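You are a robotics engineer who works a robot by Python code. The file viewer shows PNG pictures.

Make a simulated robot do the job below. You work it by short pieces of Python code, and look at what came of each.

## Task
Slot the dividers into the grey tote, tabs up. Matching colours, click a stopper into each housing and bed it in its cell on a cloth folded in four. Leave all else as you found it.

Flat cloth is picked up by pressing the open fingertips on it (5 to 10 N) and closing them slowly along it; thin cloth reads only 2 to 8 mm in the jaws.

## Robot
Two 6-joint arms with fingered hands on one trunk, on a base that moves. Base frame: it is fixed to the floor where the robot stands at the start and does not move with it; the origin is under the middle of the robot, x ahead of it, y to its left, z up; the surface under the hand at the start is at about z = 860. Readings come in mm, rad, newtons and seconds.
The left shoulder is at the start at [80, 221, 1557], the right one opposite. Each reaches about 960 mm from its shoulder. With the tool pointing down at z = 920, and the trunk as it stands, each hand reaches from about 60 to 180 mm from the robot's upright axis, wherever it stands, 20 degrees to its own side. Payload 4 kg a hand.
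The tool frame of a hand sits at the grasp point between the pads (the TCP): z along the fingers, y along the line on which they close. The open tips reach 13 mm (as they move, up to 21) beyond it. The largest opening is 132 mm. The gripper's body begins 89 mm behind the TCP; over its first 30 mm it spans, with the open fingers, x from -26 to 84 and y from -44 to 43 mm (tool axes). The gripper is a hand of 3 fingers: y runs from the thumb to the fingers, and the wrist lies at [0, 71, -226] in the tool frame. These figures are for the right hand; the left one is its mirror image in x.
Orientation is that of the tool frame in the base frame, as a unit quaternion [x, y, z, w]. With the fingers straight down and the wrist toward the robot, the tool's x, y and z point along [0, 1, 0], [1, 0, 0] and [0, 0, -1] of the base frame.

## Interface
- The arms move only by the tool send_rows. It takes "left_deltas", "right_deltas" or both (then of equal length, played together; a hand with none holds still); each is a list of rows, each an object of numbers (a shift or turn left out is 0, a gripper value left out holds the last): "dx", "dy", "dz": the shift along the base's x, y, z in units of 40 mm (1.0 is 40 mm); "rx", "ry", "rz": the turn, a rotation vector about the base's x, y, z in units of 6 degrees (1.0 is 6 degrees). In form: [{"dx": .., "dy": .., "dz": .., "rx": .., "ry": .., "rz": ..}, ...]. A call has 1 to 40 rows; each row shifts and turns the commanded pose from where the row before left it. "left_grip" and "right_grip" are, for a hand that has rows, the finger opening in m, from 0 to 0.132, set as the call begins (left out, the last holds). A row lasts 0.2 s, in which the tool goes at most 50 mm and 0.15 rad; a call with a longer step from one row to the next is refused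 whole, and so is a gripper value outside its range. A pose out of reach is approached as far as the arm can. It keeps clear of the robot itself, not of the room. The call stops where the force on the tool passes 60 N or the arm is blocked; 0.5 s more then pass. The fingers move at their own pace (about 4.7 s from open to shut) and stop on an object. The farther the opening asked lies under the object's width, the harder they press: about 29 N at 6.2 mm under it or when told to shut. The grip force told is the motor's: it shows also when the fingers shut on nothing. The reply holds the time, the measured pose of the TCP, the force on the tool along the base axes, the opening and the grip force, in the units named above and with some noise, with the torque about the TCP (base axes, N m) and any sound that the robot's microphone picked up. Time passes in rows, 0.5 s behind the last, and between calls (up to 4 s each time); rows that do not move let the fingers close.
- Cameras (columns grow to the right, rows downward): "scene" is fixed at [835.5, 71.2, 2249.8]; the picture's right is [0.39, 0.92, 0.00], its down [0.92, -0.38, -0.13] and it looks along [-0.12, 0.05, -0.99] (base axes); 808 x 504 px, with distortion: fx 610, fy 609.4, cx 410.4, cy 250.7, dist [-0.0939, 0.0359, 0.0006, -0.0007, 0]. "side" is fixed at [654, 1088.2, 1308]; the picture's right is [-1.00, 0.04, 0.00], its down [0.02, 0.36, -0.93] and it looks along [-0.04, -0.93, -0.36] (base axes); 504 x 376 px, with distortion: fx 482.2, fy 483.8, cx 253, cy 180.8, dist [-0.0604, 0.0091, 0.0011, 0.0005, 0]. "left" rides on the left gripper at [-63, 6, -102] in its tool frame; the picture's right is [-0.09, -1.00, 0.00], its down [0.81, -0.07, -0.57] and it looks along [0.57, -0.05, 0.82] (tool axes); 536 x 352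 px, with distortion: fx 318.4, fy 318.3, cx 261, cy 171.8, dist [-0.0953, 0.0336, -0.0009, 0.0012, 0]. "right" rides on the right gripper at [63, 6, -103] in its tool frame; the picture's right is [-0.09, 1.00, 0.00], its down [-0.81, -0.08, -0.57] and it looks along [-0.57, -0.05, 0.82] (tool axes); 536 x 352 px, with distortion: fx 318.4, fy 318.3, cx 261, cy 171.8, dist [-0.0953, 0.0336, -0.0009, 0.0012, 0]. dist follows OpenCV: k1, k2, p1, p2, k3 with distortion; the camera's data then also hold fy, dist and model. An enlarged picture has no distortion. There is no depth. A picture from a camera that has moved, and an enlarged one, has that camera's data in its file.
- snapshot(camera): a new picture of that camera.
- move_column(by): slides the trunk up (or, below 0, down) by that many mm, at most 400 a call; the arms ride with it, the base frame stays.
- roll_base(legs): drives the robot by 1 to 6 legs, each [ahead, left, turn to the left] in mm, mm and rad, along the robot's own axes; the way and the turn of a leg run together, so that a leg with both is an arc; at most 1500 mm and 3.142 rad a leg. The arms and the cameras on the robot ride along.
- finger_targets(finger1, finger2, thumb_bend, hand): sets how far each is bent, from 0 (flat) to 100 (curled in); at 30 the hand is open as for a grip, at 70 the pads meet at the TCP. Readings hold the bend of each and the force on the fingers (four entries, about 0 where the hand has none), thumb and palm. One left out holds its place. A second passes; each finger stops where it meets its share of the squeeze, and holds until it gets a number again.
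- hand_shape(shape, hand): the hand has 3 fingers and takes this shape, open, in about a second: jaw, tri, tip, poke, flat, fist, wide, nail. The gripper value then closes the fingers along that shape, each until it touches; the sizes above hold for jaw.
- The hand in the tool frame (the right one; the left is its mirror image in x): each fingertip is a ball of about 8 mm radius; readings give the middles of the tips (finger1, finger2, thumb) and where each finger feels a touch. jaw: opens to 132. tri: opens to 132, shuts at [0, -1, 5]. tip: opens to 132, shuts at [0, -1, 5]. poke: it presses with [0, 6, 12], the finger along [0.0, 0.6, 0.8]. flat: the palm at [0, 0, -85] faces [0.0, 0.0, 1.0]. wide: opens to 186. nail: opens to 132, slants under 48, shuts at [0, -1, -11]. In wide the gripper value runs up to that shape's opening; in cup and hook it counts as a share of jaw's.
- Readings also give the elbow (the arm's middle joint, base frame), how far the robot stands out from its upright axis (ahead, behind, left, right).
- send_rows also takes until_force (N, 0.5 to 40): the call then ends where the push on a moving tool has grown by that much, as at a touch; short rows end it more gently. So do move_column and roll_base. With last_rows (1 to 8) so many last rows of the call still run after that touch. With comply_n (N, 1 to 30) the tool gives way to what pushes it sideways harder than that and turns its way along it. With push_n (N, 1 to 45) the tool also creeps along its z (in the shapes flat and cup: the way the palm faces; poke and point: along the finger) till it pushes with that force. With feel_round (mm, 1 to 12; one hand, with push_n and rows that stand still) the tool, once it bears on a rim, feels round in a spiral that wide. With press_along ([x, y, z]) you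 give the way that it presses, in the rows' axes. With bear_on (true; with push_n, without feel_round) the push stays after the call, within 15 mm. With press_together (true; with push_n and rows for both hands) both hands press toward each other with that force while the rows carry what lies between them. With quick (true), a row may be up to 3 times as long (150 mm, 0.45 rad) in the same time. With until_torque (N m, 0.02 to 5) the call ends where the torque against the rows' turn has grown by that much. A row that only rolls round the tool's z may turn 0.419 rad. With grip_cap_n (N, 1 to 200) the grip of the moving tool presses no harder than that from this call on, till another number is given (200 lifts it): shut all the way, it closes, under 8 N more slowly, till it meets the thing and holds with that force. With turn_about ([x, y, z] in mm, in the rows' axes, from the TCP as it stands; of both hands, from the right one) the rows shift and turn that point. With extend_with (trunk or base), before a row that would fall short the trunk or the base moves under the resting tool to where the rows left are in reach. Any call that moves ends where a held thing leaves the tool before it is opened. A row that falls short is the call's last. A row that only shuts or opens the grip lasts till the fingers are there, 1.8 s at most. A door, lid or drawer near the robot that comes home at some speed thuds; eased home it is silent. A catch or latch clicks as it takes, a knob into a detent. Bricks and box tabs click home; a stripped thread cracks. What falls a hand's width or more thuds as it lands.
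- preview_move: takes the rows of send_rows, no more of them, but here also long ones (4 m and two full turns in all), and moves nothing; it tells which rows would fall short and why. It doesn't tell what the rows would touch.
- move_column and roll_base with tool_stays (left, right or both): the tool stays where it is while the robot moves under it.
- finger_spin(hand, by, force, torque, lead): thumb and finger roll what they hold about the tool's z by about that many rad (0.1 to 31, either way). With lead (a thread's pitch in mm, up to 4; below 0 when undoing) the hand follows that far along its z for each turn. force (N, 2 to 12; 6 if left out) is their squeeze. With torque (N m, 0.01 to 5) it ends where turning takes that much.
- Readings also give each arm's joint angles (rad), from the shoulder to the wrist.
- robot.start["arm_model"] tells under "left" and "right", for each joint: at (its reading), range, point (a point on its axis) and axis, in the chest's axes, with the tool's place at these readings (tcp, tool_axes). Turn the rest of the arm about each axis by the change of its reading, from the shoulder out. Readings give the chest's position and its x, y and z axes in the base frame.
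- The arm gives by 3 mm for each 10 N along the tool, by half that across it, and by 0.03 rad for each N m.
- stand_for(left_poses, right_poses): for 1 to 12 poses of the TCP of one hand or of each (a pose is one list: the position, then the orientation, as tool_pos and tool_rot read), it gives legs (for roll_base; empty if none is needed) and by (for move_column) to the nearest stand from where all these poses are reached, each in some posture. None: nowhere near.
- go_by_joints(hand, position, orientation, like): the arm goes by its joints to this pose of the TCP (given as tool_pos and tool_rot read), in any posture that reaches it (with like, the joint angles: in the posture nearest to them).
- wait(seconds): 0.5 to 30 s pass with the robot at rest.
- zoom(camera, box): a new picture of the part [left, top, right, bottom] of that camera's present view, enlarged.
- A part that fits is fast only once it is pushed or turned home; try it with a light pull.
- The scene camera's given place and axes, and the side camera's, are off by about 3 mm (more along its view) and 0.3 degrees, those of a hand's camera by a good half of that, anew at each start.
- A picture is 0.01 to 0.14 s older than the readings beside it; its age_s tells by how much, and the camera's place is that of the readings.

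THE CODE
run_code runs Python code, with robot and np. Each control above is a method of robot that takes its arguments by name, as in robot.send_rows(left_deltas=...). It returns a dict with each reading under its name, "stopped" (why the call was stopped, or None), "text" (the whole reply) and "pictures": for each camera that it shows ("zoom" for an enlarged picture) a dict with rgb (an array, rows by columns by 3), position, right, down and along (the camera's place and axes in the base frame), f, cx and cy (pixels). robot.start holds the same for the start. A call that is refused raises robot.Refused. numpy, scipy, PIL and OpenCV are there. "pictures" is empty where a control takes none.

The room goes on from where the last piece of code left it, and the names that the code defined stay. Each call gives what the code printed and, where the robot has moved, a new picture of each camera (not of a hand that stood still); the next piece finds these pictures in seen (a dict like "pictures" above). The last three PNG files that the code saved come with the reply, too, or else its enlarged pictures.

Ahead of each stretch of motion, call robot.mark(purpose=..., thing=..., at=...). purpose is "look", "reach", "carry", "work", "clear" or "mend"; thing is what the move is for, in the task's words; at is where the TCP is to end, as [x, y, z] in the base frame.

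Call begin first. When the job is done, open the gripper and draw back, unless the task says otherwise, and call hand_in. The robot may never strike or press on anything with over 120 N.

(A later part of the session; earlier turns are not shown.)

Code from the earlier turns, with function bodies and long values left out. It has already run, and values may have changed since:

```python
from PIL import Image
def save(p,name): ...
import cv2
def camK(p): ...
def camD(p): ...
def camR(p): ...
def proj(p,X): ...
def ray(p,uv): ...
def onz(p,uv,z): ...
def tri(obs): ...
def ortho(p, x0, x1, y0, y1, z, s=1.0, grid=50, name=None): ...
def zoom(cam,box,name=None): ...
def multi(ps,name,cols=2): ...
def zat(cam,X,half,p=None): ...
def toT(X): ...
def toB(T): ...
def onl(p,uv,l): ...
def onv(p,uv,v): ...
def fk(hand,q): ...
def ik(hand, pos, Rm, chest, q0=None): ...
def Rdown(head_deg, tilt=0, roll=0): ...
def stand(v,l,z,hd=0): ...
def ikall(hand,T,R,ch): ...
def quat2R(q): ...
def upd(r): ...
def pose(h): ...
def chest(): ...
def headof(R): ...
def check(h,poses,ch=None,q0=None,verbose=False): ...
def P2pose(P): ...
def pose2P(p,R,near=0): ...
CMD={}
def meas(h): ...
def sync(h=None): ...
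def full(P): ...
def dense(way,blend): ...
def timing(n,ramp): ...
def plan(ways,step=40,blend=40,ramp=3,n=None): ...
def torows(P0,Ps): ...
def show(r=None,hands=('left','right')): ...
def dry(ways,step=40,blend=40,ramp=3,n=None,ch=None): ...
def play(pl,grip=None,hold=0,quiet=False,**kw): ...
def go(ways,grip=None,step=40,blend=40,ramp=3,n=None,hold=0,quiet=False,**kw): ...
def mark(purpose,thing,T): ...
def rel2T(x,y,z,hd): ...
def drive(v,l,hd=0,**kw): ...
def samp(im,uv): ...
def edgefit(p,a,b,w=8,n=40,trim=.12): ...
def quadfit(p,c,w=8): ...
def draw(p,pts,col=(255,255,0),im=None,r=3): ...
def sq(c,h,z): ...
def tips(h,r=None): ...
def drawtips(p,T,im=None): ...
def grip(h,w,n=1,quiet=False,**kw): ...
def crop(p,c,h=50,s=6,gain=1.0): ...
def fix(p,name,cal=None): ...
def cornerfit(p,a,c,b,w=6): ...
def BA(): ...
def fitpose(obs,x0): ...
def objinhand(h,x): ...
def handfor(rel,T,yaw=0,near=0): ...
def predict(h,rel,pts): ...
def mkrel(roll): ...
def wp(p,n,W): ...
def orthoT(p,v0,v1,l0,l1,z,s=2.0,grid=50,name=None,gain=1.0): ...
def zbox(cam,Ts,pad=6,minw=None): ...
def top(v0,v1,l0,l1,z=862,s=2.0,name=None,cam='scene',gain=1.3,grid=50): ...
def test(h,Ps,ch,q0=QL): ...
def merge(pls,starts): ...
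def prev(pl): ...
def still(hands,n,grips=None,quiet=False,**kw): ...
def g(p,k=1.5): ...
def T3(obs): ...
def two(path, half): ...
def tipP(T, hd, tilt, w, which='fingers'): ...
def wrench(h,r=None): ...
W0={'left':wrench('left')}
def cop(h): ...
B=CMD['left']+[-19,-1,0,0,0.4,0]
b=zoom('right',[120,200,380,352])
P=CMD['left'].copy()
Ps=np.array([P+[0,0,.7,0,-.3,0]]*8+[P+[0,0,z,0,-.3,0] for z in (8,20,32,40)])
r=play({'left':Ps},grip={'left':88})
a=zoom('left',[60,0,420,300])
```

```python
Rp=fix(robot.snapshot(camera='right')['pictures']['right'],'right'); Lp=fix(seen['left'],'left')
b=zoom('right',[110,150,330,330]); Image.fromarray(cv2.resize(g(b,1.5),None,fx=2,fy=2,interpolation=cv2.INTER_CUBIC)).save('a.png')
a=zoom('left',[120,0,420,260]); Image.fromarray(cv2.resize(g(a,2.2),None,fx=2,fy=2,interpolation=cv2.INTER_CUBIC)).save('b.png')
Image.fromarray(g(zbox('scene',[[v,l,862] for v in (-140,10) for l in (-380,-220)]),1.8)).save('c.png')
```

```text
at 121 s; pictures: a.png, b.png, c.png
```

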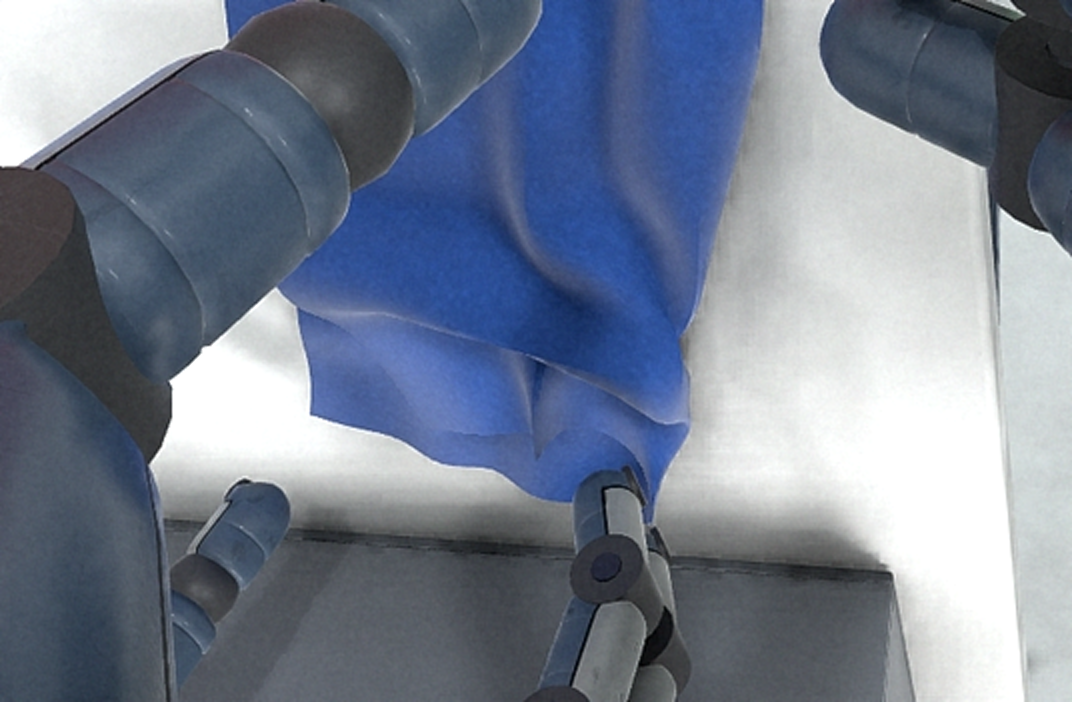

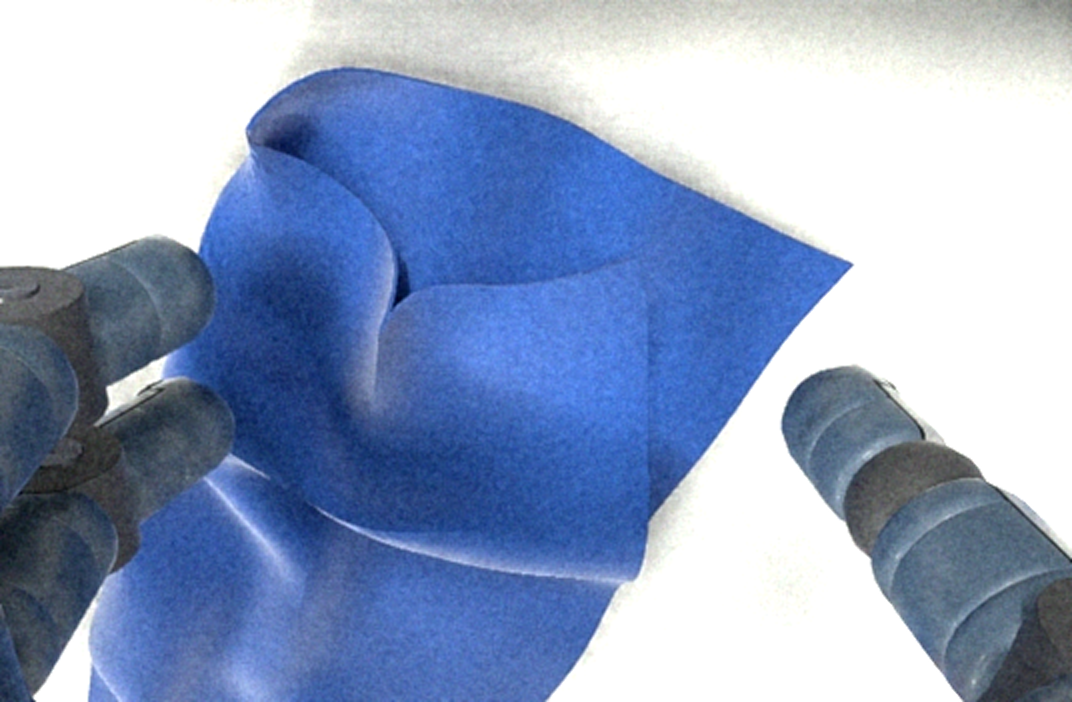

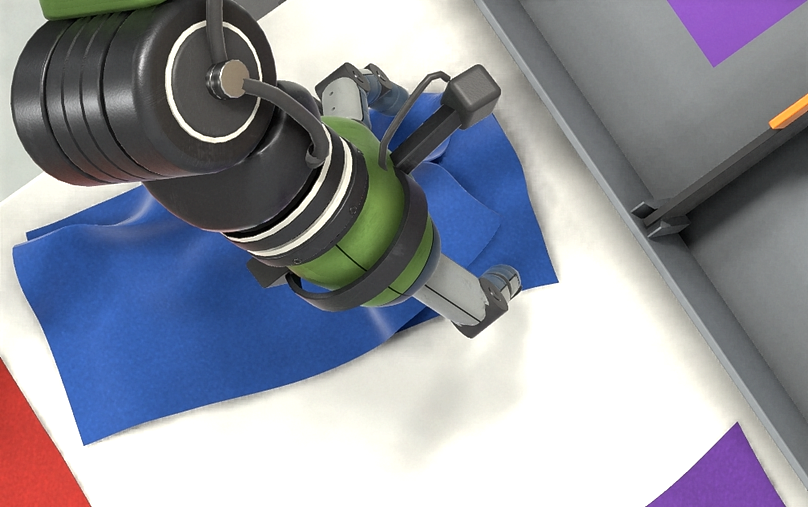

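```python
sync('left')
A=np.array([-81.5,-271,879,11,-1.5,0])
mark('mend','blue cloth',A)
r=go({'left':[A+[0,0,22,0,0,0]]},grip={'left':49},n=7,quiet=True)
r=go({'left':[A]},step=12,ramp=1,quiet=True)
r=still(['left'],4,push_n=7)
P=CMD['left'].copy(); d=np.array([np.cos(np.radians(11)),np.sin(np.radians(11)),0,0,0,0])
Ps=np.array([P+d*2.8*(i+1) for i in range(6)]+[P+d*17+[0,0,z,0,0,0] for z in (9,22,36,46)])
r=play({'left':Ps},grip={'left':95})
top(-220,120,-520,-170,s=2.5,name='c.png')
a=zoom('left',[60,0,420,300]); Image.fromarray(g(a,2)).save('a.png')
```

```text
t 125.7 stopped None chestT [-457.99 -347.27 1556.8 ] hd -0.39
  left [ -81.51 -271.13  875.2    11.15   -1.07   -0.4 ] F [-1.67  1.21  7.  ] Tq [ 0.07 -0.37  0.07] w 49.5 g 0.0 q [-0.6  -0.25  0.    1.69 -0.56 -1.01 -2.15]
  > left joints allow a turn about the tool's z of: [0.524, -1.745]
   left tips [[-11.5, 32.2, 5.5], [12.6, 32.6, 5.5], [0.0, -33.1, 3.1]] ff [0.0, 0.0, 0.1, 0.0, 0.1, 0.0]
t 128.5 stopped None chestT [-457.19 -347.36 1556.8 ] hd -0.39
  left [ -64.76 -267.17  918.3    11.09   -1.65   -0.44] F [-0.44 -0.1  -1.3 ] Tq [ 0.03 -0.1   0.01] w 96.3 g 0.0 q [-0.55 -0.23  0.    1.81 -0.5  -1.1  -2.28]
  > left joints allow a turn about the tool's z of: [0.524, -1.396]
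at 129 s; pictures: scene, left, side, c.png, a.png
```

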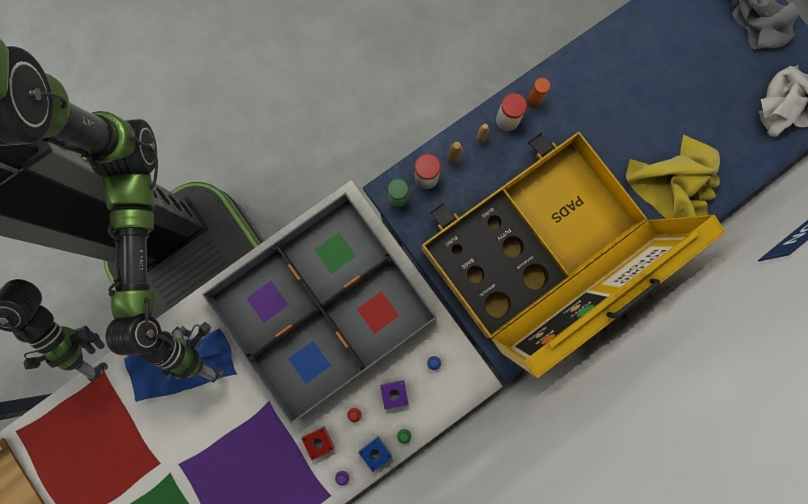

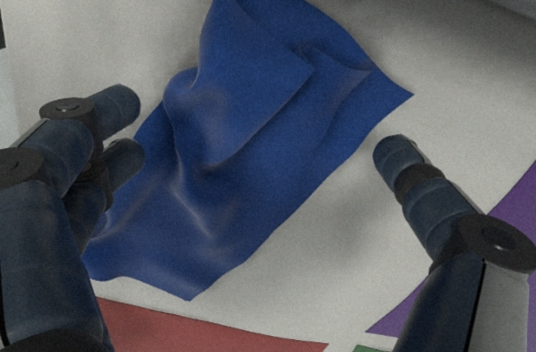

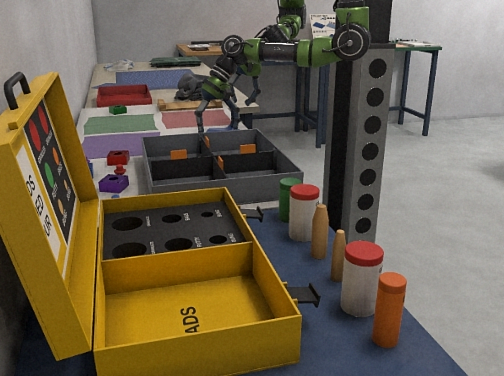

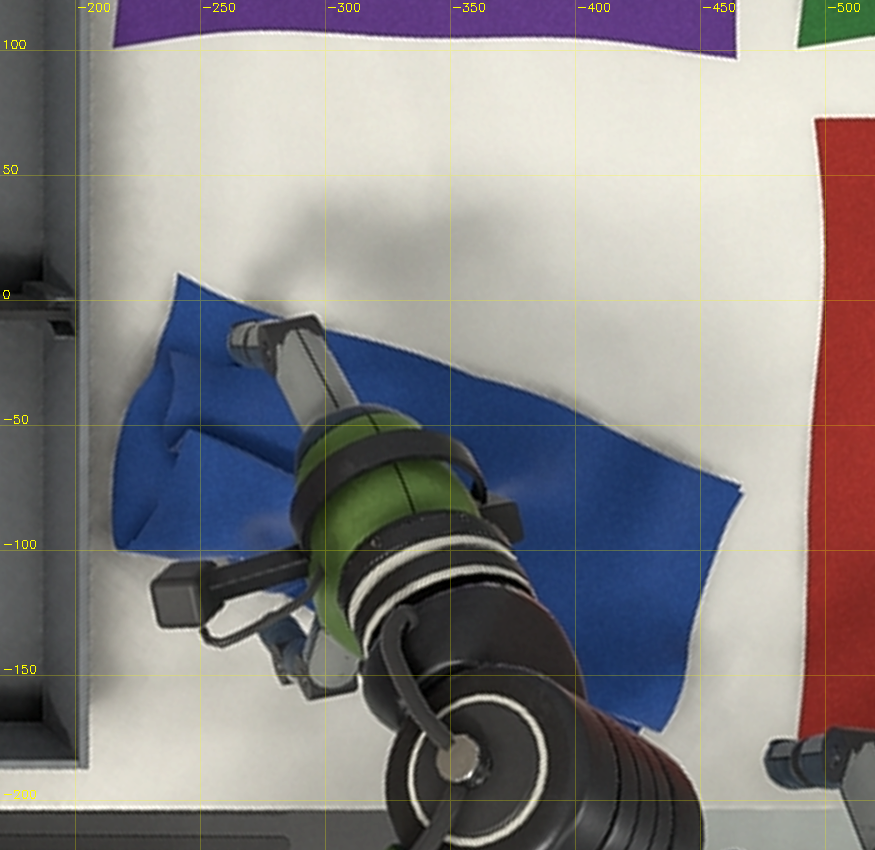

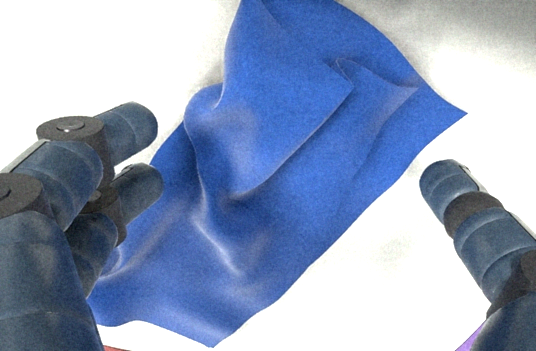

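```python
sync()
A=np.array([-85,-340,883,70,-0.7,0])
ways={'left':[A+[0,0,38,0,0,0],A],'right':[[-150,-560,1000,-15,0,0],[-120,-660,1010,-25,0,0]]}
pls={h:plan({h:w},36,25)[h] for h,w in ways.items()}
pl=merge(pls,{'left':2})
if prev(pl):
    mark('reach','blue cloth',A)
    r=play(pl,grip={'left':70},hold=3)
    W0['left']=wrench('left')
    r=still(['left'],6,push_n=8); print(cop('left'))
```

```text
left rows 16 ik err 0.0 margin 0.18 [-0.79  0.03  0.    1.43 -0.62 -1.76 -1.15]
right rows 16 ik err 0.0 margin 0.02 [ 0.29 -0.47  0.    2.24 -0.1  -1.08 -2.98]
every row is in reach
t 132.4 stopped None chestT [-456.84 -347.65 1556.8 ] hd -0.39
  left [ -84.84 -339.8   883.6    70.1    -0.56    0.26] F [-0.95  0.33 -0.2 ] Tq [-0.06 -0.16 -0.01] w 69.8 g 0.0 q [-0.8   0.03  0.    1.44 -0.62 -1.77 -1.14]
  right [-119.87 -659.17 1009.7   -24.86   -0.02   -0.16] F [0.07 0.29 0.4 ] Tq [-0.01 -0.03 -0.01] w 27.3 g 0.0 q [ 0.3  -0.48  0.    2.24 -0.09 -1.07 -3.  ]
  > left joints allow a turn about the tool's z of: [1.745, -0.524]
  > right joints allow a turn about the tool's z of: [1.571, 0.0]
t 133.9 stopped None chestT [-458.2  -347.33 1557.  ] hd -0.38
  left [ -84.52 -340.18  874.7    70.1    -0.43    0.48] F [-1.54  0.88  9.9 ] Tq [ 0.24 -0.09  0.01] w 69.4 g 0.1 q [-0.8   0.04  0.    1.4  -0.62 -1.74 -1.12]
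  > left joints allow a turn about the tool's z of: [1.745, -0.698]
   left tips [[-10.5, 42.9, 4.6], [11.8, 42.1, 4.1], [0.2, -43.6, 3.9]] ff [0.0, 0.0, 0.0, 0.0, 0.0, 0.0]
(array([ -0.66,  -0.24, -10.11]), array([ 0.25, -0.17, -0.02]), np.float64(-24.62170003909694), np.float64(-15.98321086962718))
at 134 s; pictures: scene, right, left, side
```

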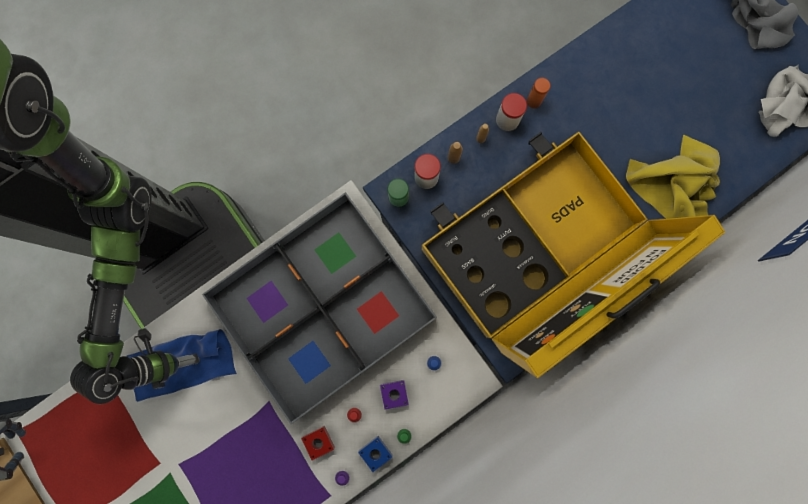

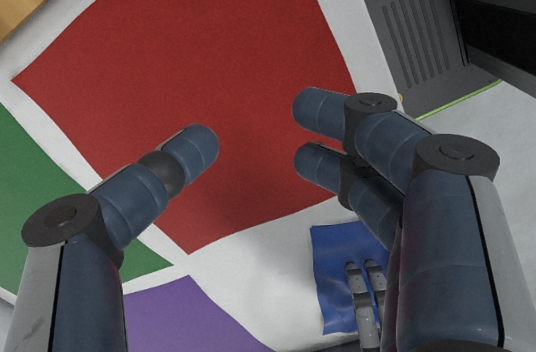

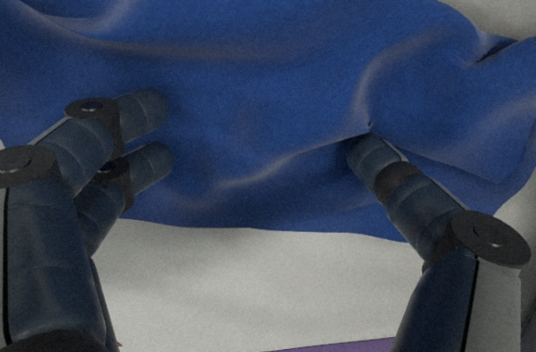

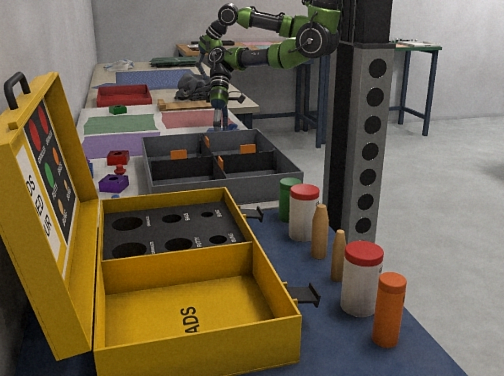

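```python
mark('work','blue cloth',CMD['left'])
P=CMD['left']+[0,0,0,0,.45,0]
r=play({'left':np.array([P]*15)},grip={'left':0},push_n=8,grip_cap_n=25)
print(cop('left'),r['left_fingertips'])
a=zoom('left',[60,0,460,352]); Image.fromarray(g(a,2)).save('a.png')
top(-220,120,-520,-170,s=2.5,name='c.png');
```

```text
t 137.6 stopped None chestT [-458.05 -347.98 1556.9 ] hd -0.39
  left [ -84.18 -341.8   876.3    70.1    -0.32    0.36] F [-1.82 -1.63 10.3 ] Tq [-0.06 -0.11  0.01] w 0.0 g 13.0 q [-0.8   0.04  0.    1.41 -0.62 -1.75 -1.13]
  > left joints allow a turn about the tool's z of: [1.745, -0.698]
(array([ -0.09,   2.19, -10.49]), array([-0.02, -0.05, -0.02]), np.float64(-1.2283130195951808), np.float64(-4.4995872670201456)) [[-12.2, 6.3, 6.0], [12.0, 5.5, 6.2], [0.4, -14.2, 4.6]]
at 138 s; pictures: scene, left, side, a.png, c.png
```

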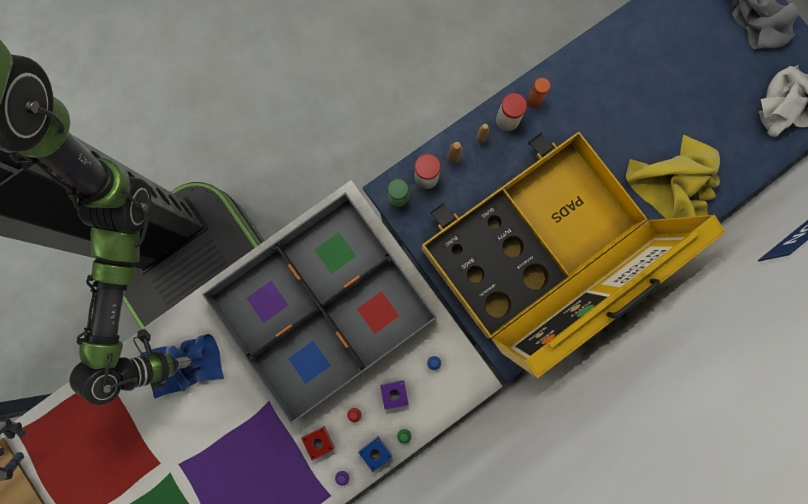

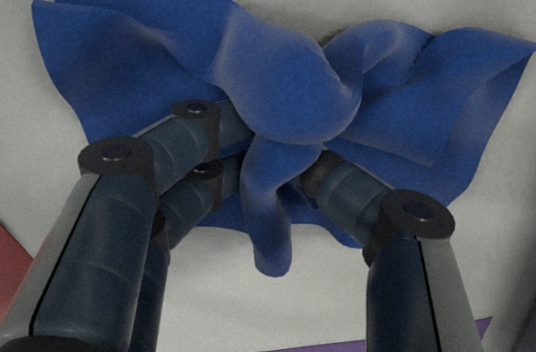

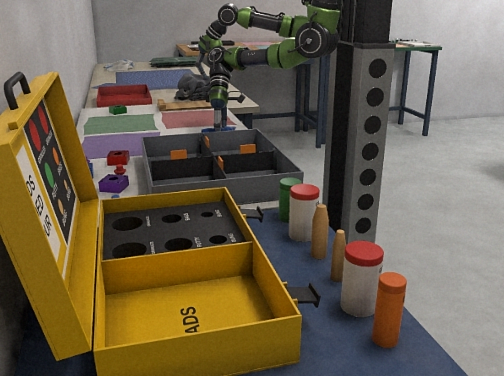

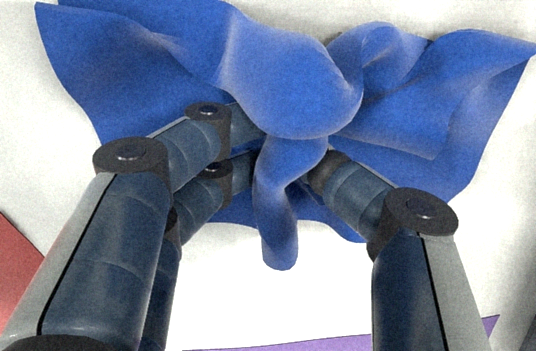

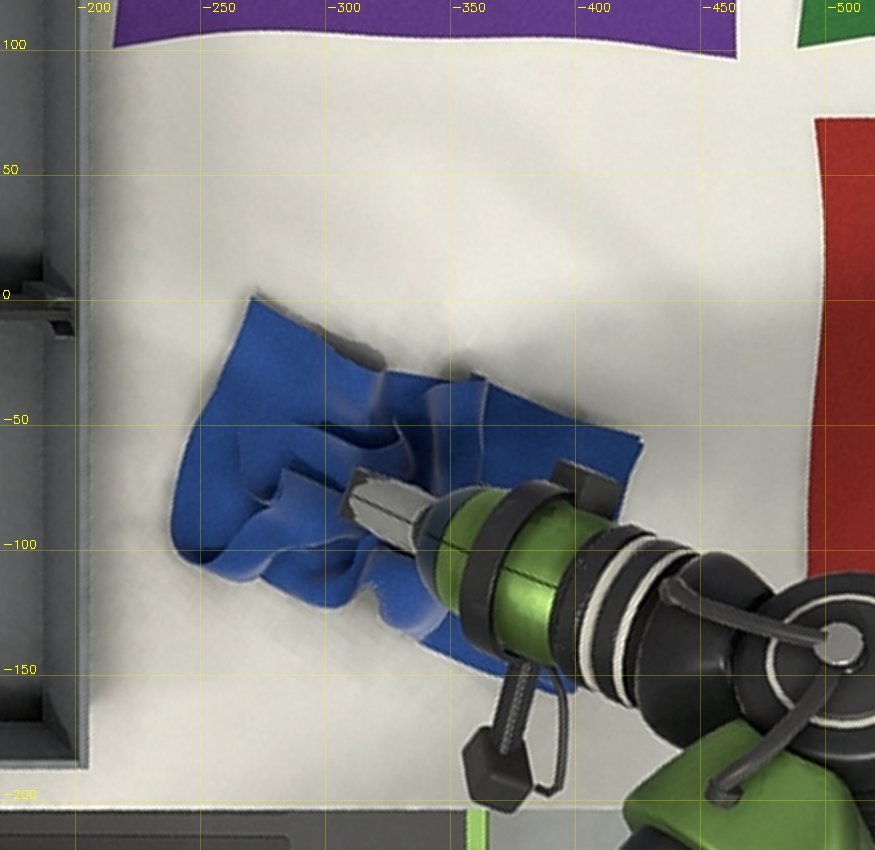

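```python
mark('carry','blue cloth',[84,-105,890])
r=still(['left'],2,grips=0,grip_cap_n=25,quiet=True)
r=go({'left':[[-80,-336,935,70,-3,0],[-60,-320,1000,68,-5,0]]},step=16,ramp=2,hold=2)
a=zoom('left',[100,0,460,352]); b=zoom('side',[160,70,260,145]); c=zoom('right',[230,160,450,352])
multi([g(a,2),g(b,1.4),g(c,1.4),g(zbox('scene',[[v,l,950] for v in (-140,20) for l in (-400,-240)]),1.5)[70:446,130:666]],'a.png')
```

```text
t 141.5 stopped None chestT [-456.7  -347.47 1556.8 ] hd -0.39
  left [ -60.97 -318.71  994.9    67.82   -4.87   -0.54] F [-0.97 -0.18 -0.7 ] Tq [ 0.03 -0.15  0.  ] w 0.0 g 24.9 q [-0.67  0.01  0.    1.8  -0.63 -1.94 -1.48]
  > left joints allow a turn about the tool's z of: [1.571, 0.0]
at 142 s; pictures: scene, left, side, a.png
```

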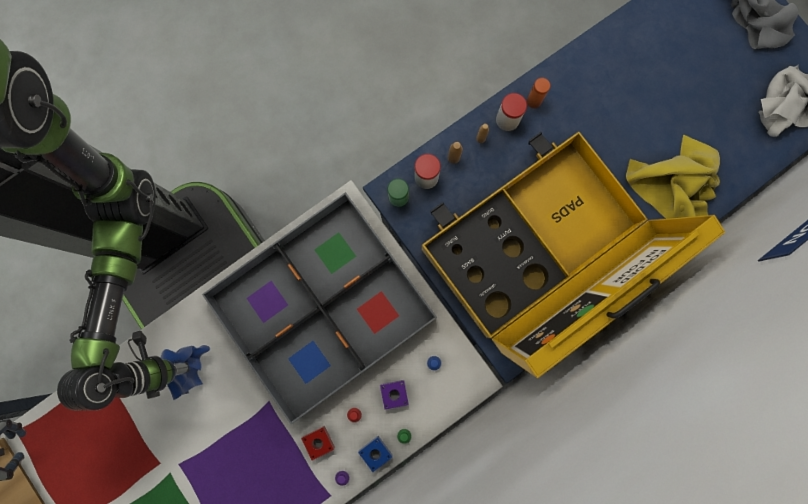

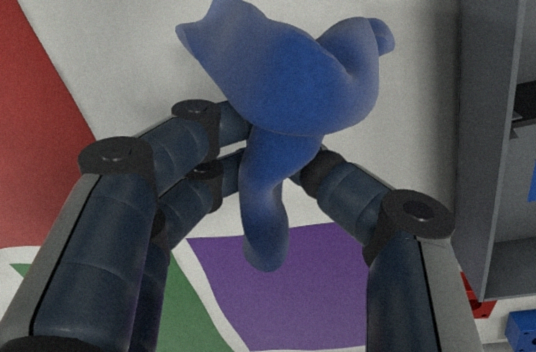

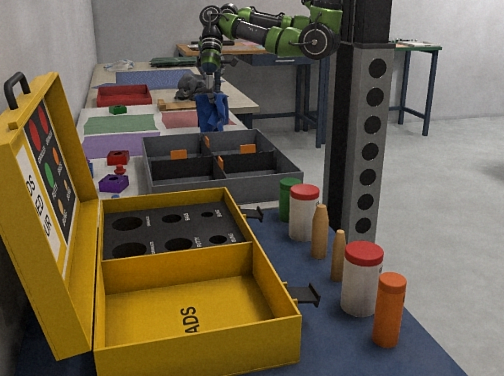

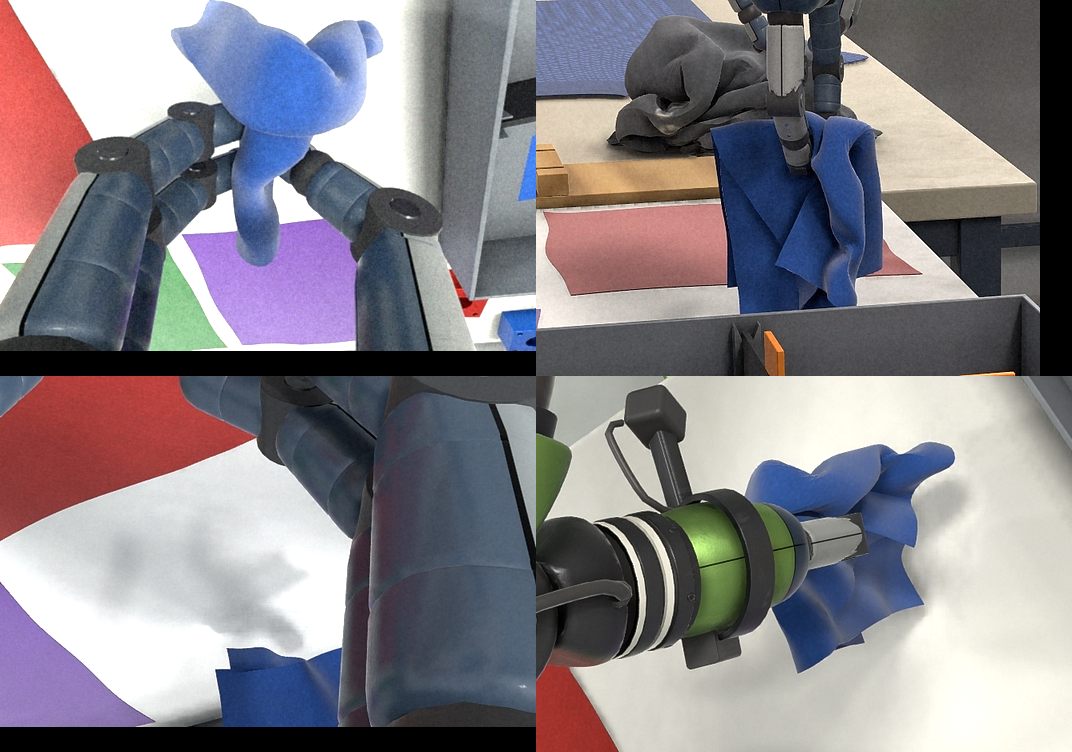

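```python
SC=zbox('scene',[[v,l,950] for v in (-140,20) for l in (-400,-240)]); SD=fix(zoom('side',[165,80,265,155]),'side')
multi([g(SC,1.5),cv2.resize(g(SD,1.8),None,fx=1.35,fy=1.35)],'a.png')
def totool(h,X):
    p,R=pose(h); return (np.array(X)-p)@R
multi([orthoT(SC,-160,40,-420,-220,z,2.5,gain=1.5) for z in (900,960)],'b.png')
```

```text
at 142 s; pictures: a.png, b.png
```

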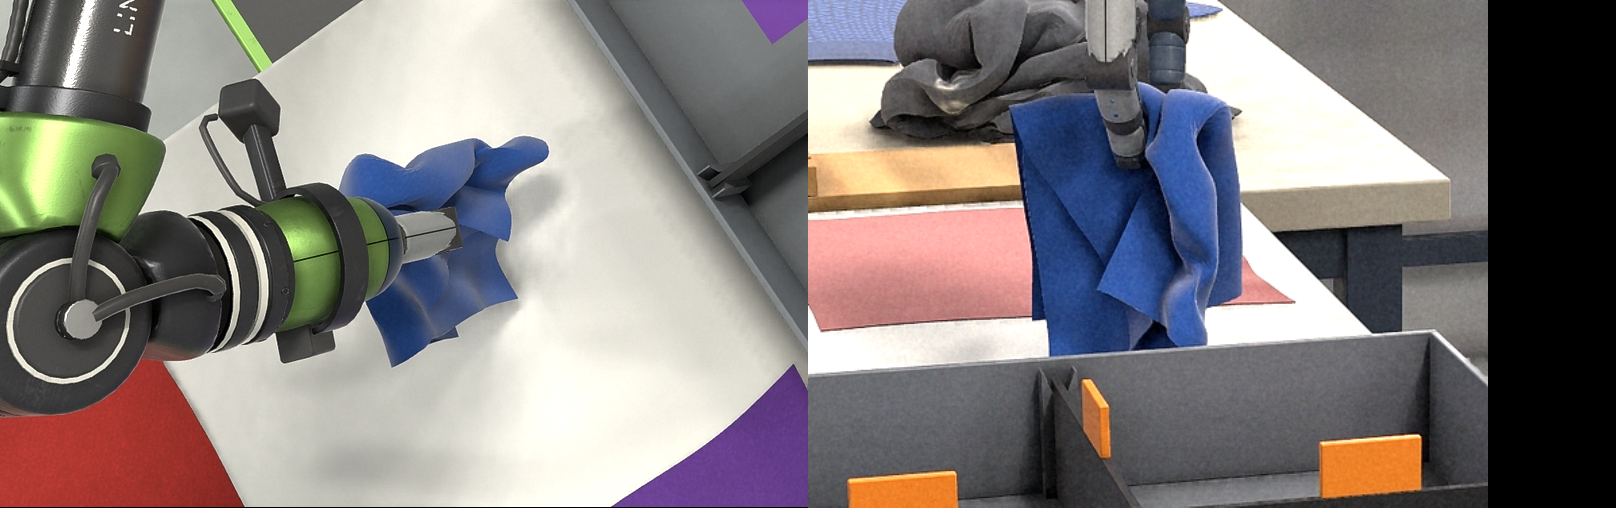

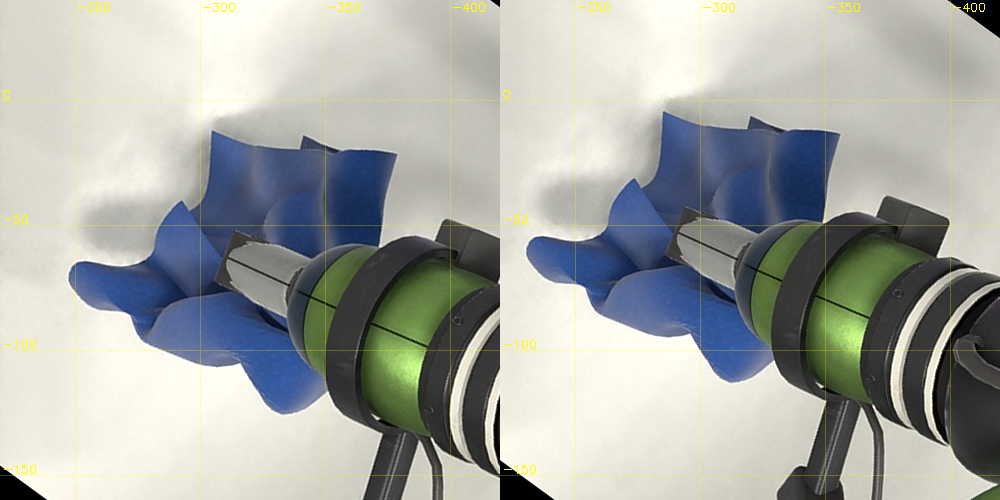

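```python
ways={'left':[[-40,-300,1052,62,-6,0],[86,-70,1055,90,0,0],[86,-52,1030,90,0,0],[86,-56,985,90,2,0]]}
pl=plan(ways,step=30,blend=30,ramp=3)
if prev(pl):
    mark('carry','blue cloth',[86,-116,890])
    r=play(pl,hold=1)
    multi([top(-20,190,-210,30,z=880,s=2.2,gain=1.6),g(zoom('side',[135,105,235,180]),1.8)],'a.png')
```

```text
left rows 17 ik err 0.0 margin 0.05 [-0.01  0.23  0.    1.47 -0.74 -1.68 -1.65]
every row is in reach
t 145.9 stopped None chestT [-455.71 -346.78 1556.8 ] hd -0.39
  left [ 85.27 -53.67 979.5   89.73   2.22  -0.21] F [-0.78  0.18 -0.1 ] Tq [-0.05 -0.12  0.  ] w 0.0 g 24.6 q [-0.01  0.21  0.    1.48 -0.74 -1.67 -1.65]
  > left joints allow a turn about the tool's z of: [1.222, -0.524]
at 146 s; pictures: scene, left, side, a.png
```

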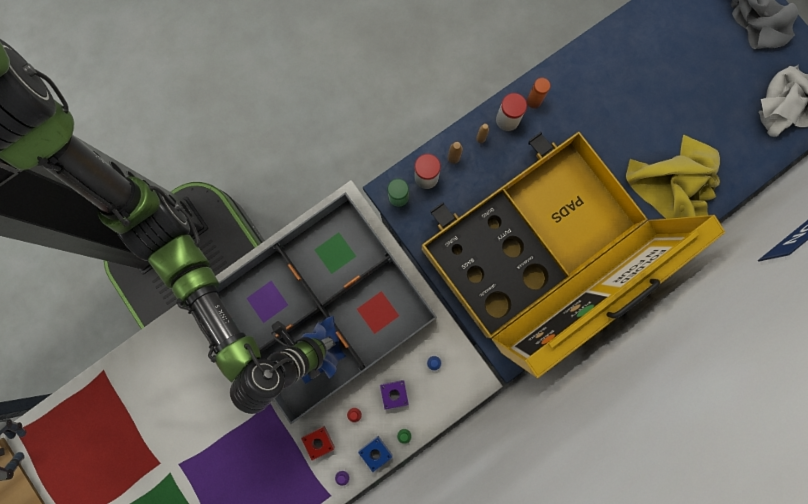

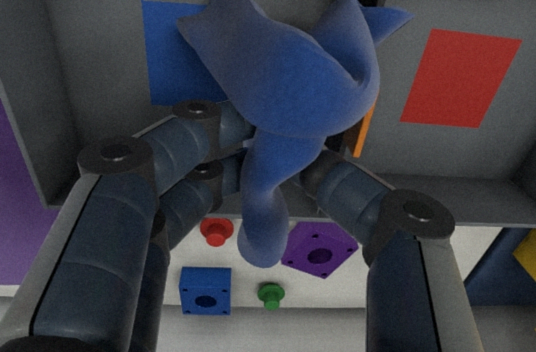

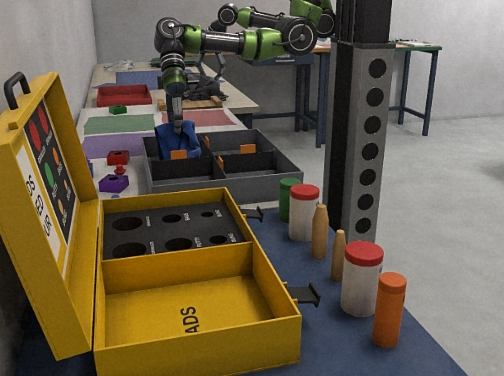

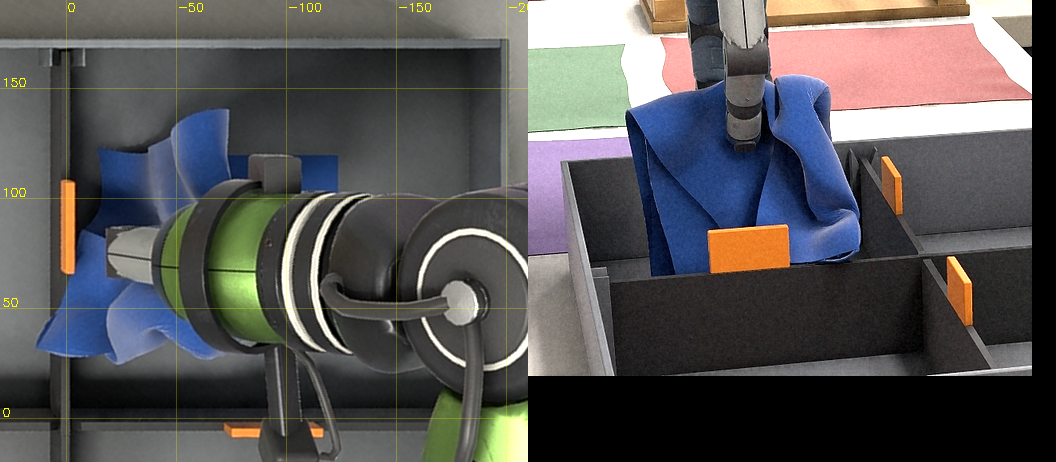

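```python
sync('left')
ways={'left':[[86,-66,955,90,5,0],[86,-92,915,90,11,0],[86,-114,890,90,15,0]]}
r=go(ways,step=9,blend=15,ramp=2,until_force=6)
multi([top(-20,190,-210,30,z=880,s=2.2,gain=1.6),g(zoom('side',[135,105,235,180]),1.8)],'a.png')
```

```text
t 151.2 stopped None chestT [-455.73 -347.29 1556.8 ] hd -0.39
  left [  86.19 -113.89  890.2    90.2    14.91    0.14] F [-1.41  0.13  0.  ] Tq [-0.07 -0.2  -0.08] w 0.0 g 24.6 q [-0.23  0.32  0.    1.   -0.92 -1.62 -1.23]
  > left joints allow a turn about the tool's z of: [1.571, -4.363]
at 151 s; pictures: scene, left, side, a.png
```

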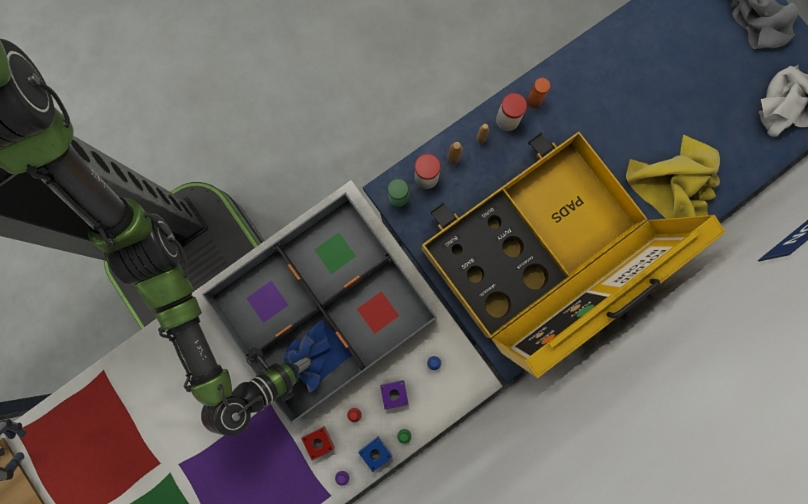

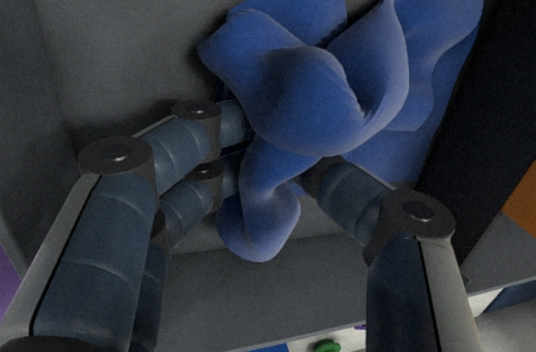

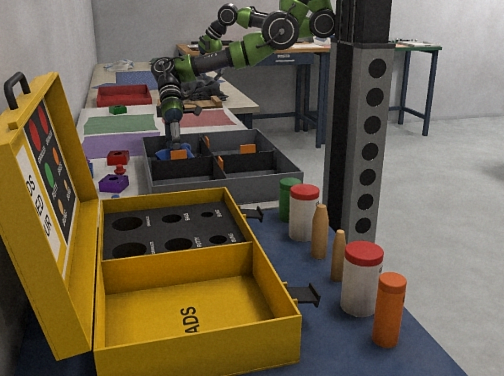

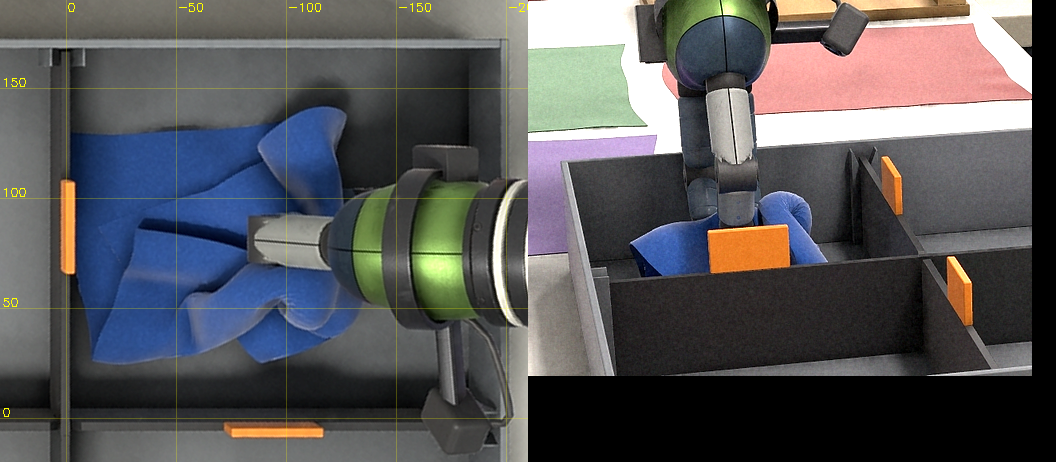

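```python
show(hands=['left','right'])
P=CMD['left'].copy()
pl=plan({'left':[P+[0,-2,10,0,0,0],P+[0,-18,34,0,0,0],P+[0,-45,62,0,-3,0],P+[-10,-90,95,-10,-10,0]]},step=12,blend=12,ramp=2)
pl={h:np.r_[np.repeat(CMD[h][None],4,0),p] for h,p in pl.items()}
if prev(pl):
    mark('clear','blue cloth',pl['left'][-1])
    r=play(pl,grip={'left':26})
    multi([top(-20,190,-210,30,z=872,s=2.6,gain=1.7),g(robot.snapshot(camera='left')['pictures']['left'],2)],'a.png')
```

```text
t 151.2 stopped None chestT [-455.73 -347.29 1556.8 ] hd -0.39
  left [  86.19 -113.89  890.2    90.2    14.91    0.14] F [-1.41  0.13  0.  ] Tq [-0.07 -0.2  -0.08] w 0.0 g 24.6 q [-0.23  0.32  0.    1.   -0.92 -1.62 -1.23]
  right [-119.61 -658.93 1009.7   -24.86   -0.02   -0.16] F [0.21 0.46 0.7 ] Tq [-0.04  0.02 -0.02] w 27.3 g 0.1 q [ 0.3  -0.48  0.    2.25 -0.09 -1.07 -3.  ]
  > left joints allow a turn about the tool's z of: [1.571, -4.363]
left rows 19 ik err 0.0 margin 0.22 [-0.35  0.23  0.    1.45 -0.79 -1.78 -1.52]
every row is in reach
t 156.1 stopped None chestT [-456.07 -347.42 1556.8 ] hd -0.39
  left [  76.29 -203.91  984.7    80.42    5.04    0.05] F [-0.72 -0.45 -0.3 ] Tq [ 0.06 -0.1  -0.01] w 25.7 g 0.0 q [-0.36  0.23  0.    1.46 -0.79 -1.79 -1.52]
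  > left joints allow a turn about the tool's z of: [1.396, -0.349]
at 156 s; pictures: scene, left, side, a.png
```

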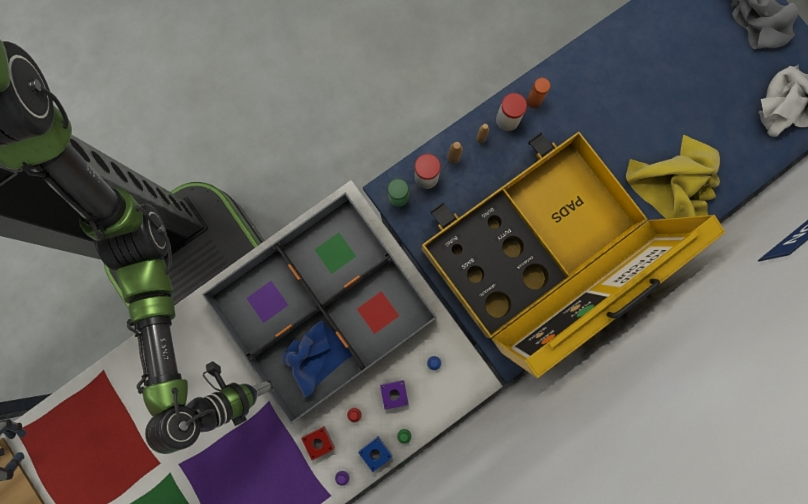

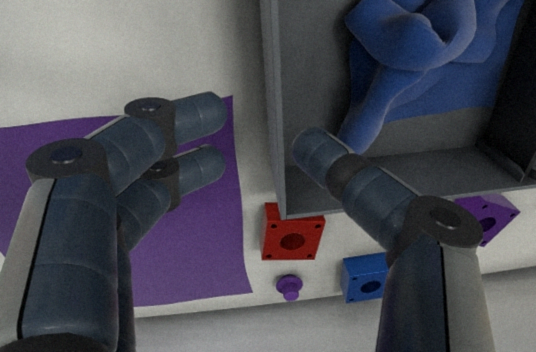

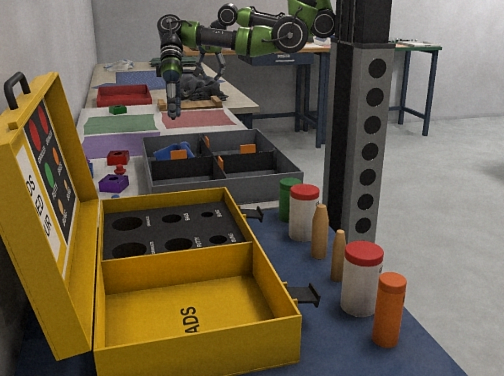

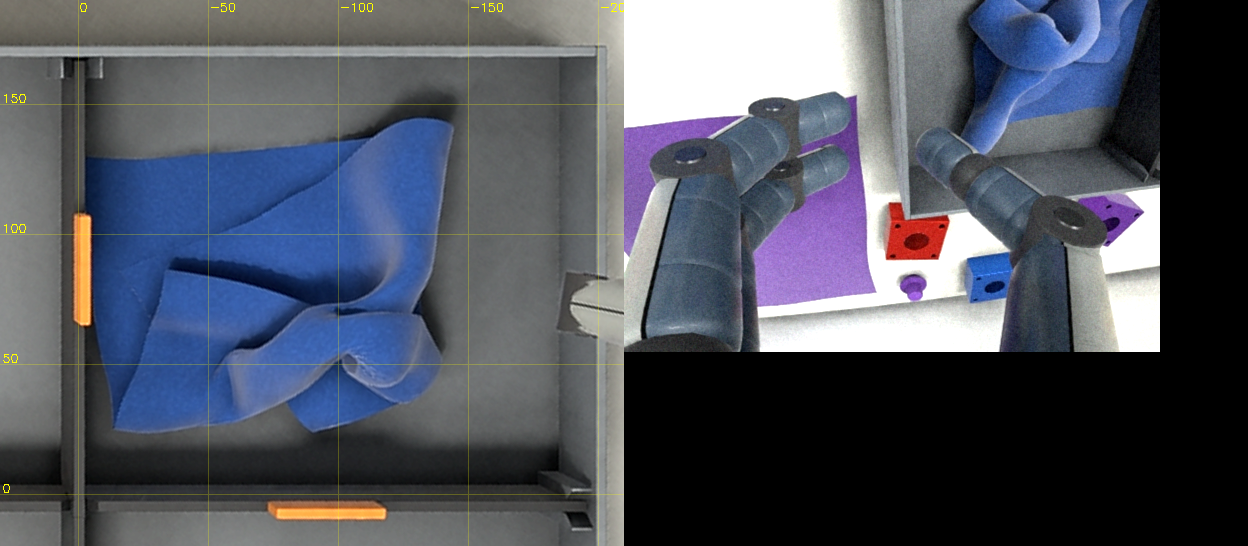

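```python
sync()
AL=np.array([228,-267,882,0,-0.8,0]); AR=np.array([224,-427,882,-1,-0.8,0])
ways={'left':[[150,-235,975,40,2,0],AL+[0,0,45,0,0,0],AL],'right':[[60,-560,985,-16,0,0],AR+[0,-5,45,0,0,0],AR]}
pls={h:plan({h:w},36,35)[h] for h,w in ways.items()}
n=max(len(p) for p in pls.values())
pl=merge(pls,{'left':0,'right':3})
if prev(pl):
    mark('reach','purple cloth',AR)
    r=play(pl,grip={'left':56,'right':56},hold=3)
    for h in ('left','right'): W0[h]=wrench(h)
    r=still(['left','right'],6,push_n=8)
    for h in ('left','right'): print(h,cop(h))
```

```text
left rows 19 ik err 0.0 margin 0.24 [-0.25  0.67  0.    0.45 -0.34 -0.49 -2.64]
right rows 19 ik err 0.0 margin 0.02 [-0.27  0.68  0.    0.45 -0.38 -0.49 -2.59]
every row is in reach
t 161.6 stopped None chestT [-453.05 -346.79 1556.8 ] hd -0.39
  left [ 227.92 -266.33  881.9    -0.02   -1.07    0.12] F [-0.93  0.42 -0.5 ] Tq [-0.08 -0.17  0.01] w 55.8 g 0.1 q [-0.25  0.62  0.    0.56 -0.31 -0.54 -2.67]
  right [ 223.87 -426.67  881.9    -1.23   -0.77    0.33] F [ 0.4 -0.5 -0.1] Tq [0.09 0.06 0.01] w 55.4 g 0.0 q [-0.27  0.62  0.    0.57 -0.36 -0.55 -2.61]
  > left joints allow a turn about the tool's z of: [0.175, -0.349]
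  > right joints allow a turn about the tool's z of: [0.349, -0.175]
t 163.7 stopped None chestT [-456.25 -346.86 1556.9 ] hd -0.39
  left [ 229.75 -266.86  874.6    -0.02   -0.5     0.1 ] F [-1.88  1.16  8.7 ] Tq [-0.05 -0.33  0.05] w 55.0 g 0.1 q [-0.25  0.68  0.    0.42 -0.37 -0.45 -2.61]
  right [ 225.58 -425.94  874.8    -1.32   -0.43    0.2 ] F [-0.61 -1.29  8.4 ] Tq [ 0.06 -0.09 -0.02] w 55.8 g 0.1 q [-0.27  0.68  0.    0.42 -0.42 -0.47 -2.54]
  > left joints allow a turn about the tool's z of: [0.0, 0.0]
  > right joints allow a turn about the tool's z of: [0.175, 0.0]
   left tips [[-12.0, 36.1, 5.0], [12.0, 35.4, 4.6], [0.5, -36.1, 3.3]] ff [0.0, 0.0, 0.0, 0.0, 7.4, 0.0]
   right tips [[12.0, 35.9, 5.0], [-12.0, 35.6, 5.0], [0.5, -36.9, 4.0]] ff [0.0, 0.0, 0.0, 0.0, 0.1, 0.0]
left (array([-0.72,  1.04, -9.2 ]), array([ 0.16, -0.03, -0.04]), np.float64(-19.089814554290353), np.float64(-2.6250626143015454))
right (array([ 0.84,  1.05, -8.49]), array([0.15, 0.02, 0.03]), np.float64(-19.114807999312337), np.float64(1.1873078794937584))
at 164 s; pictures: scene, right, left, side
```

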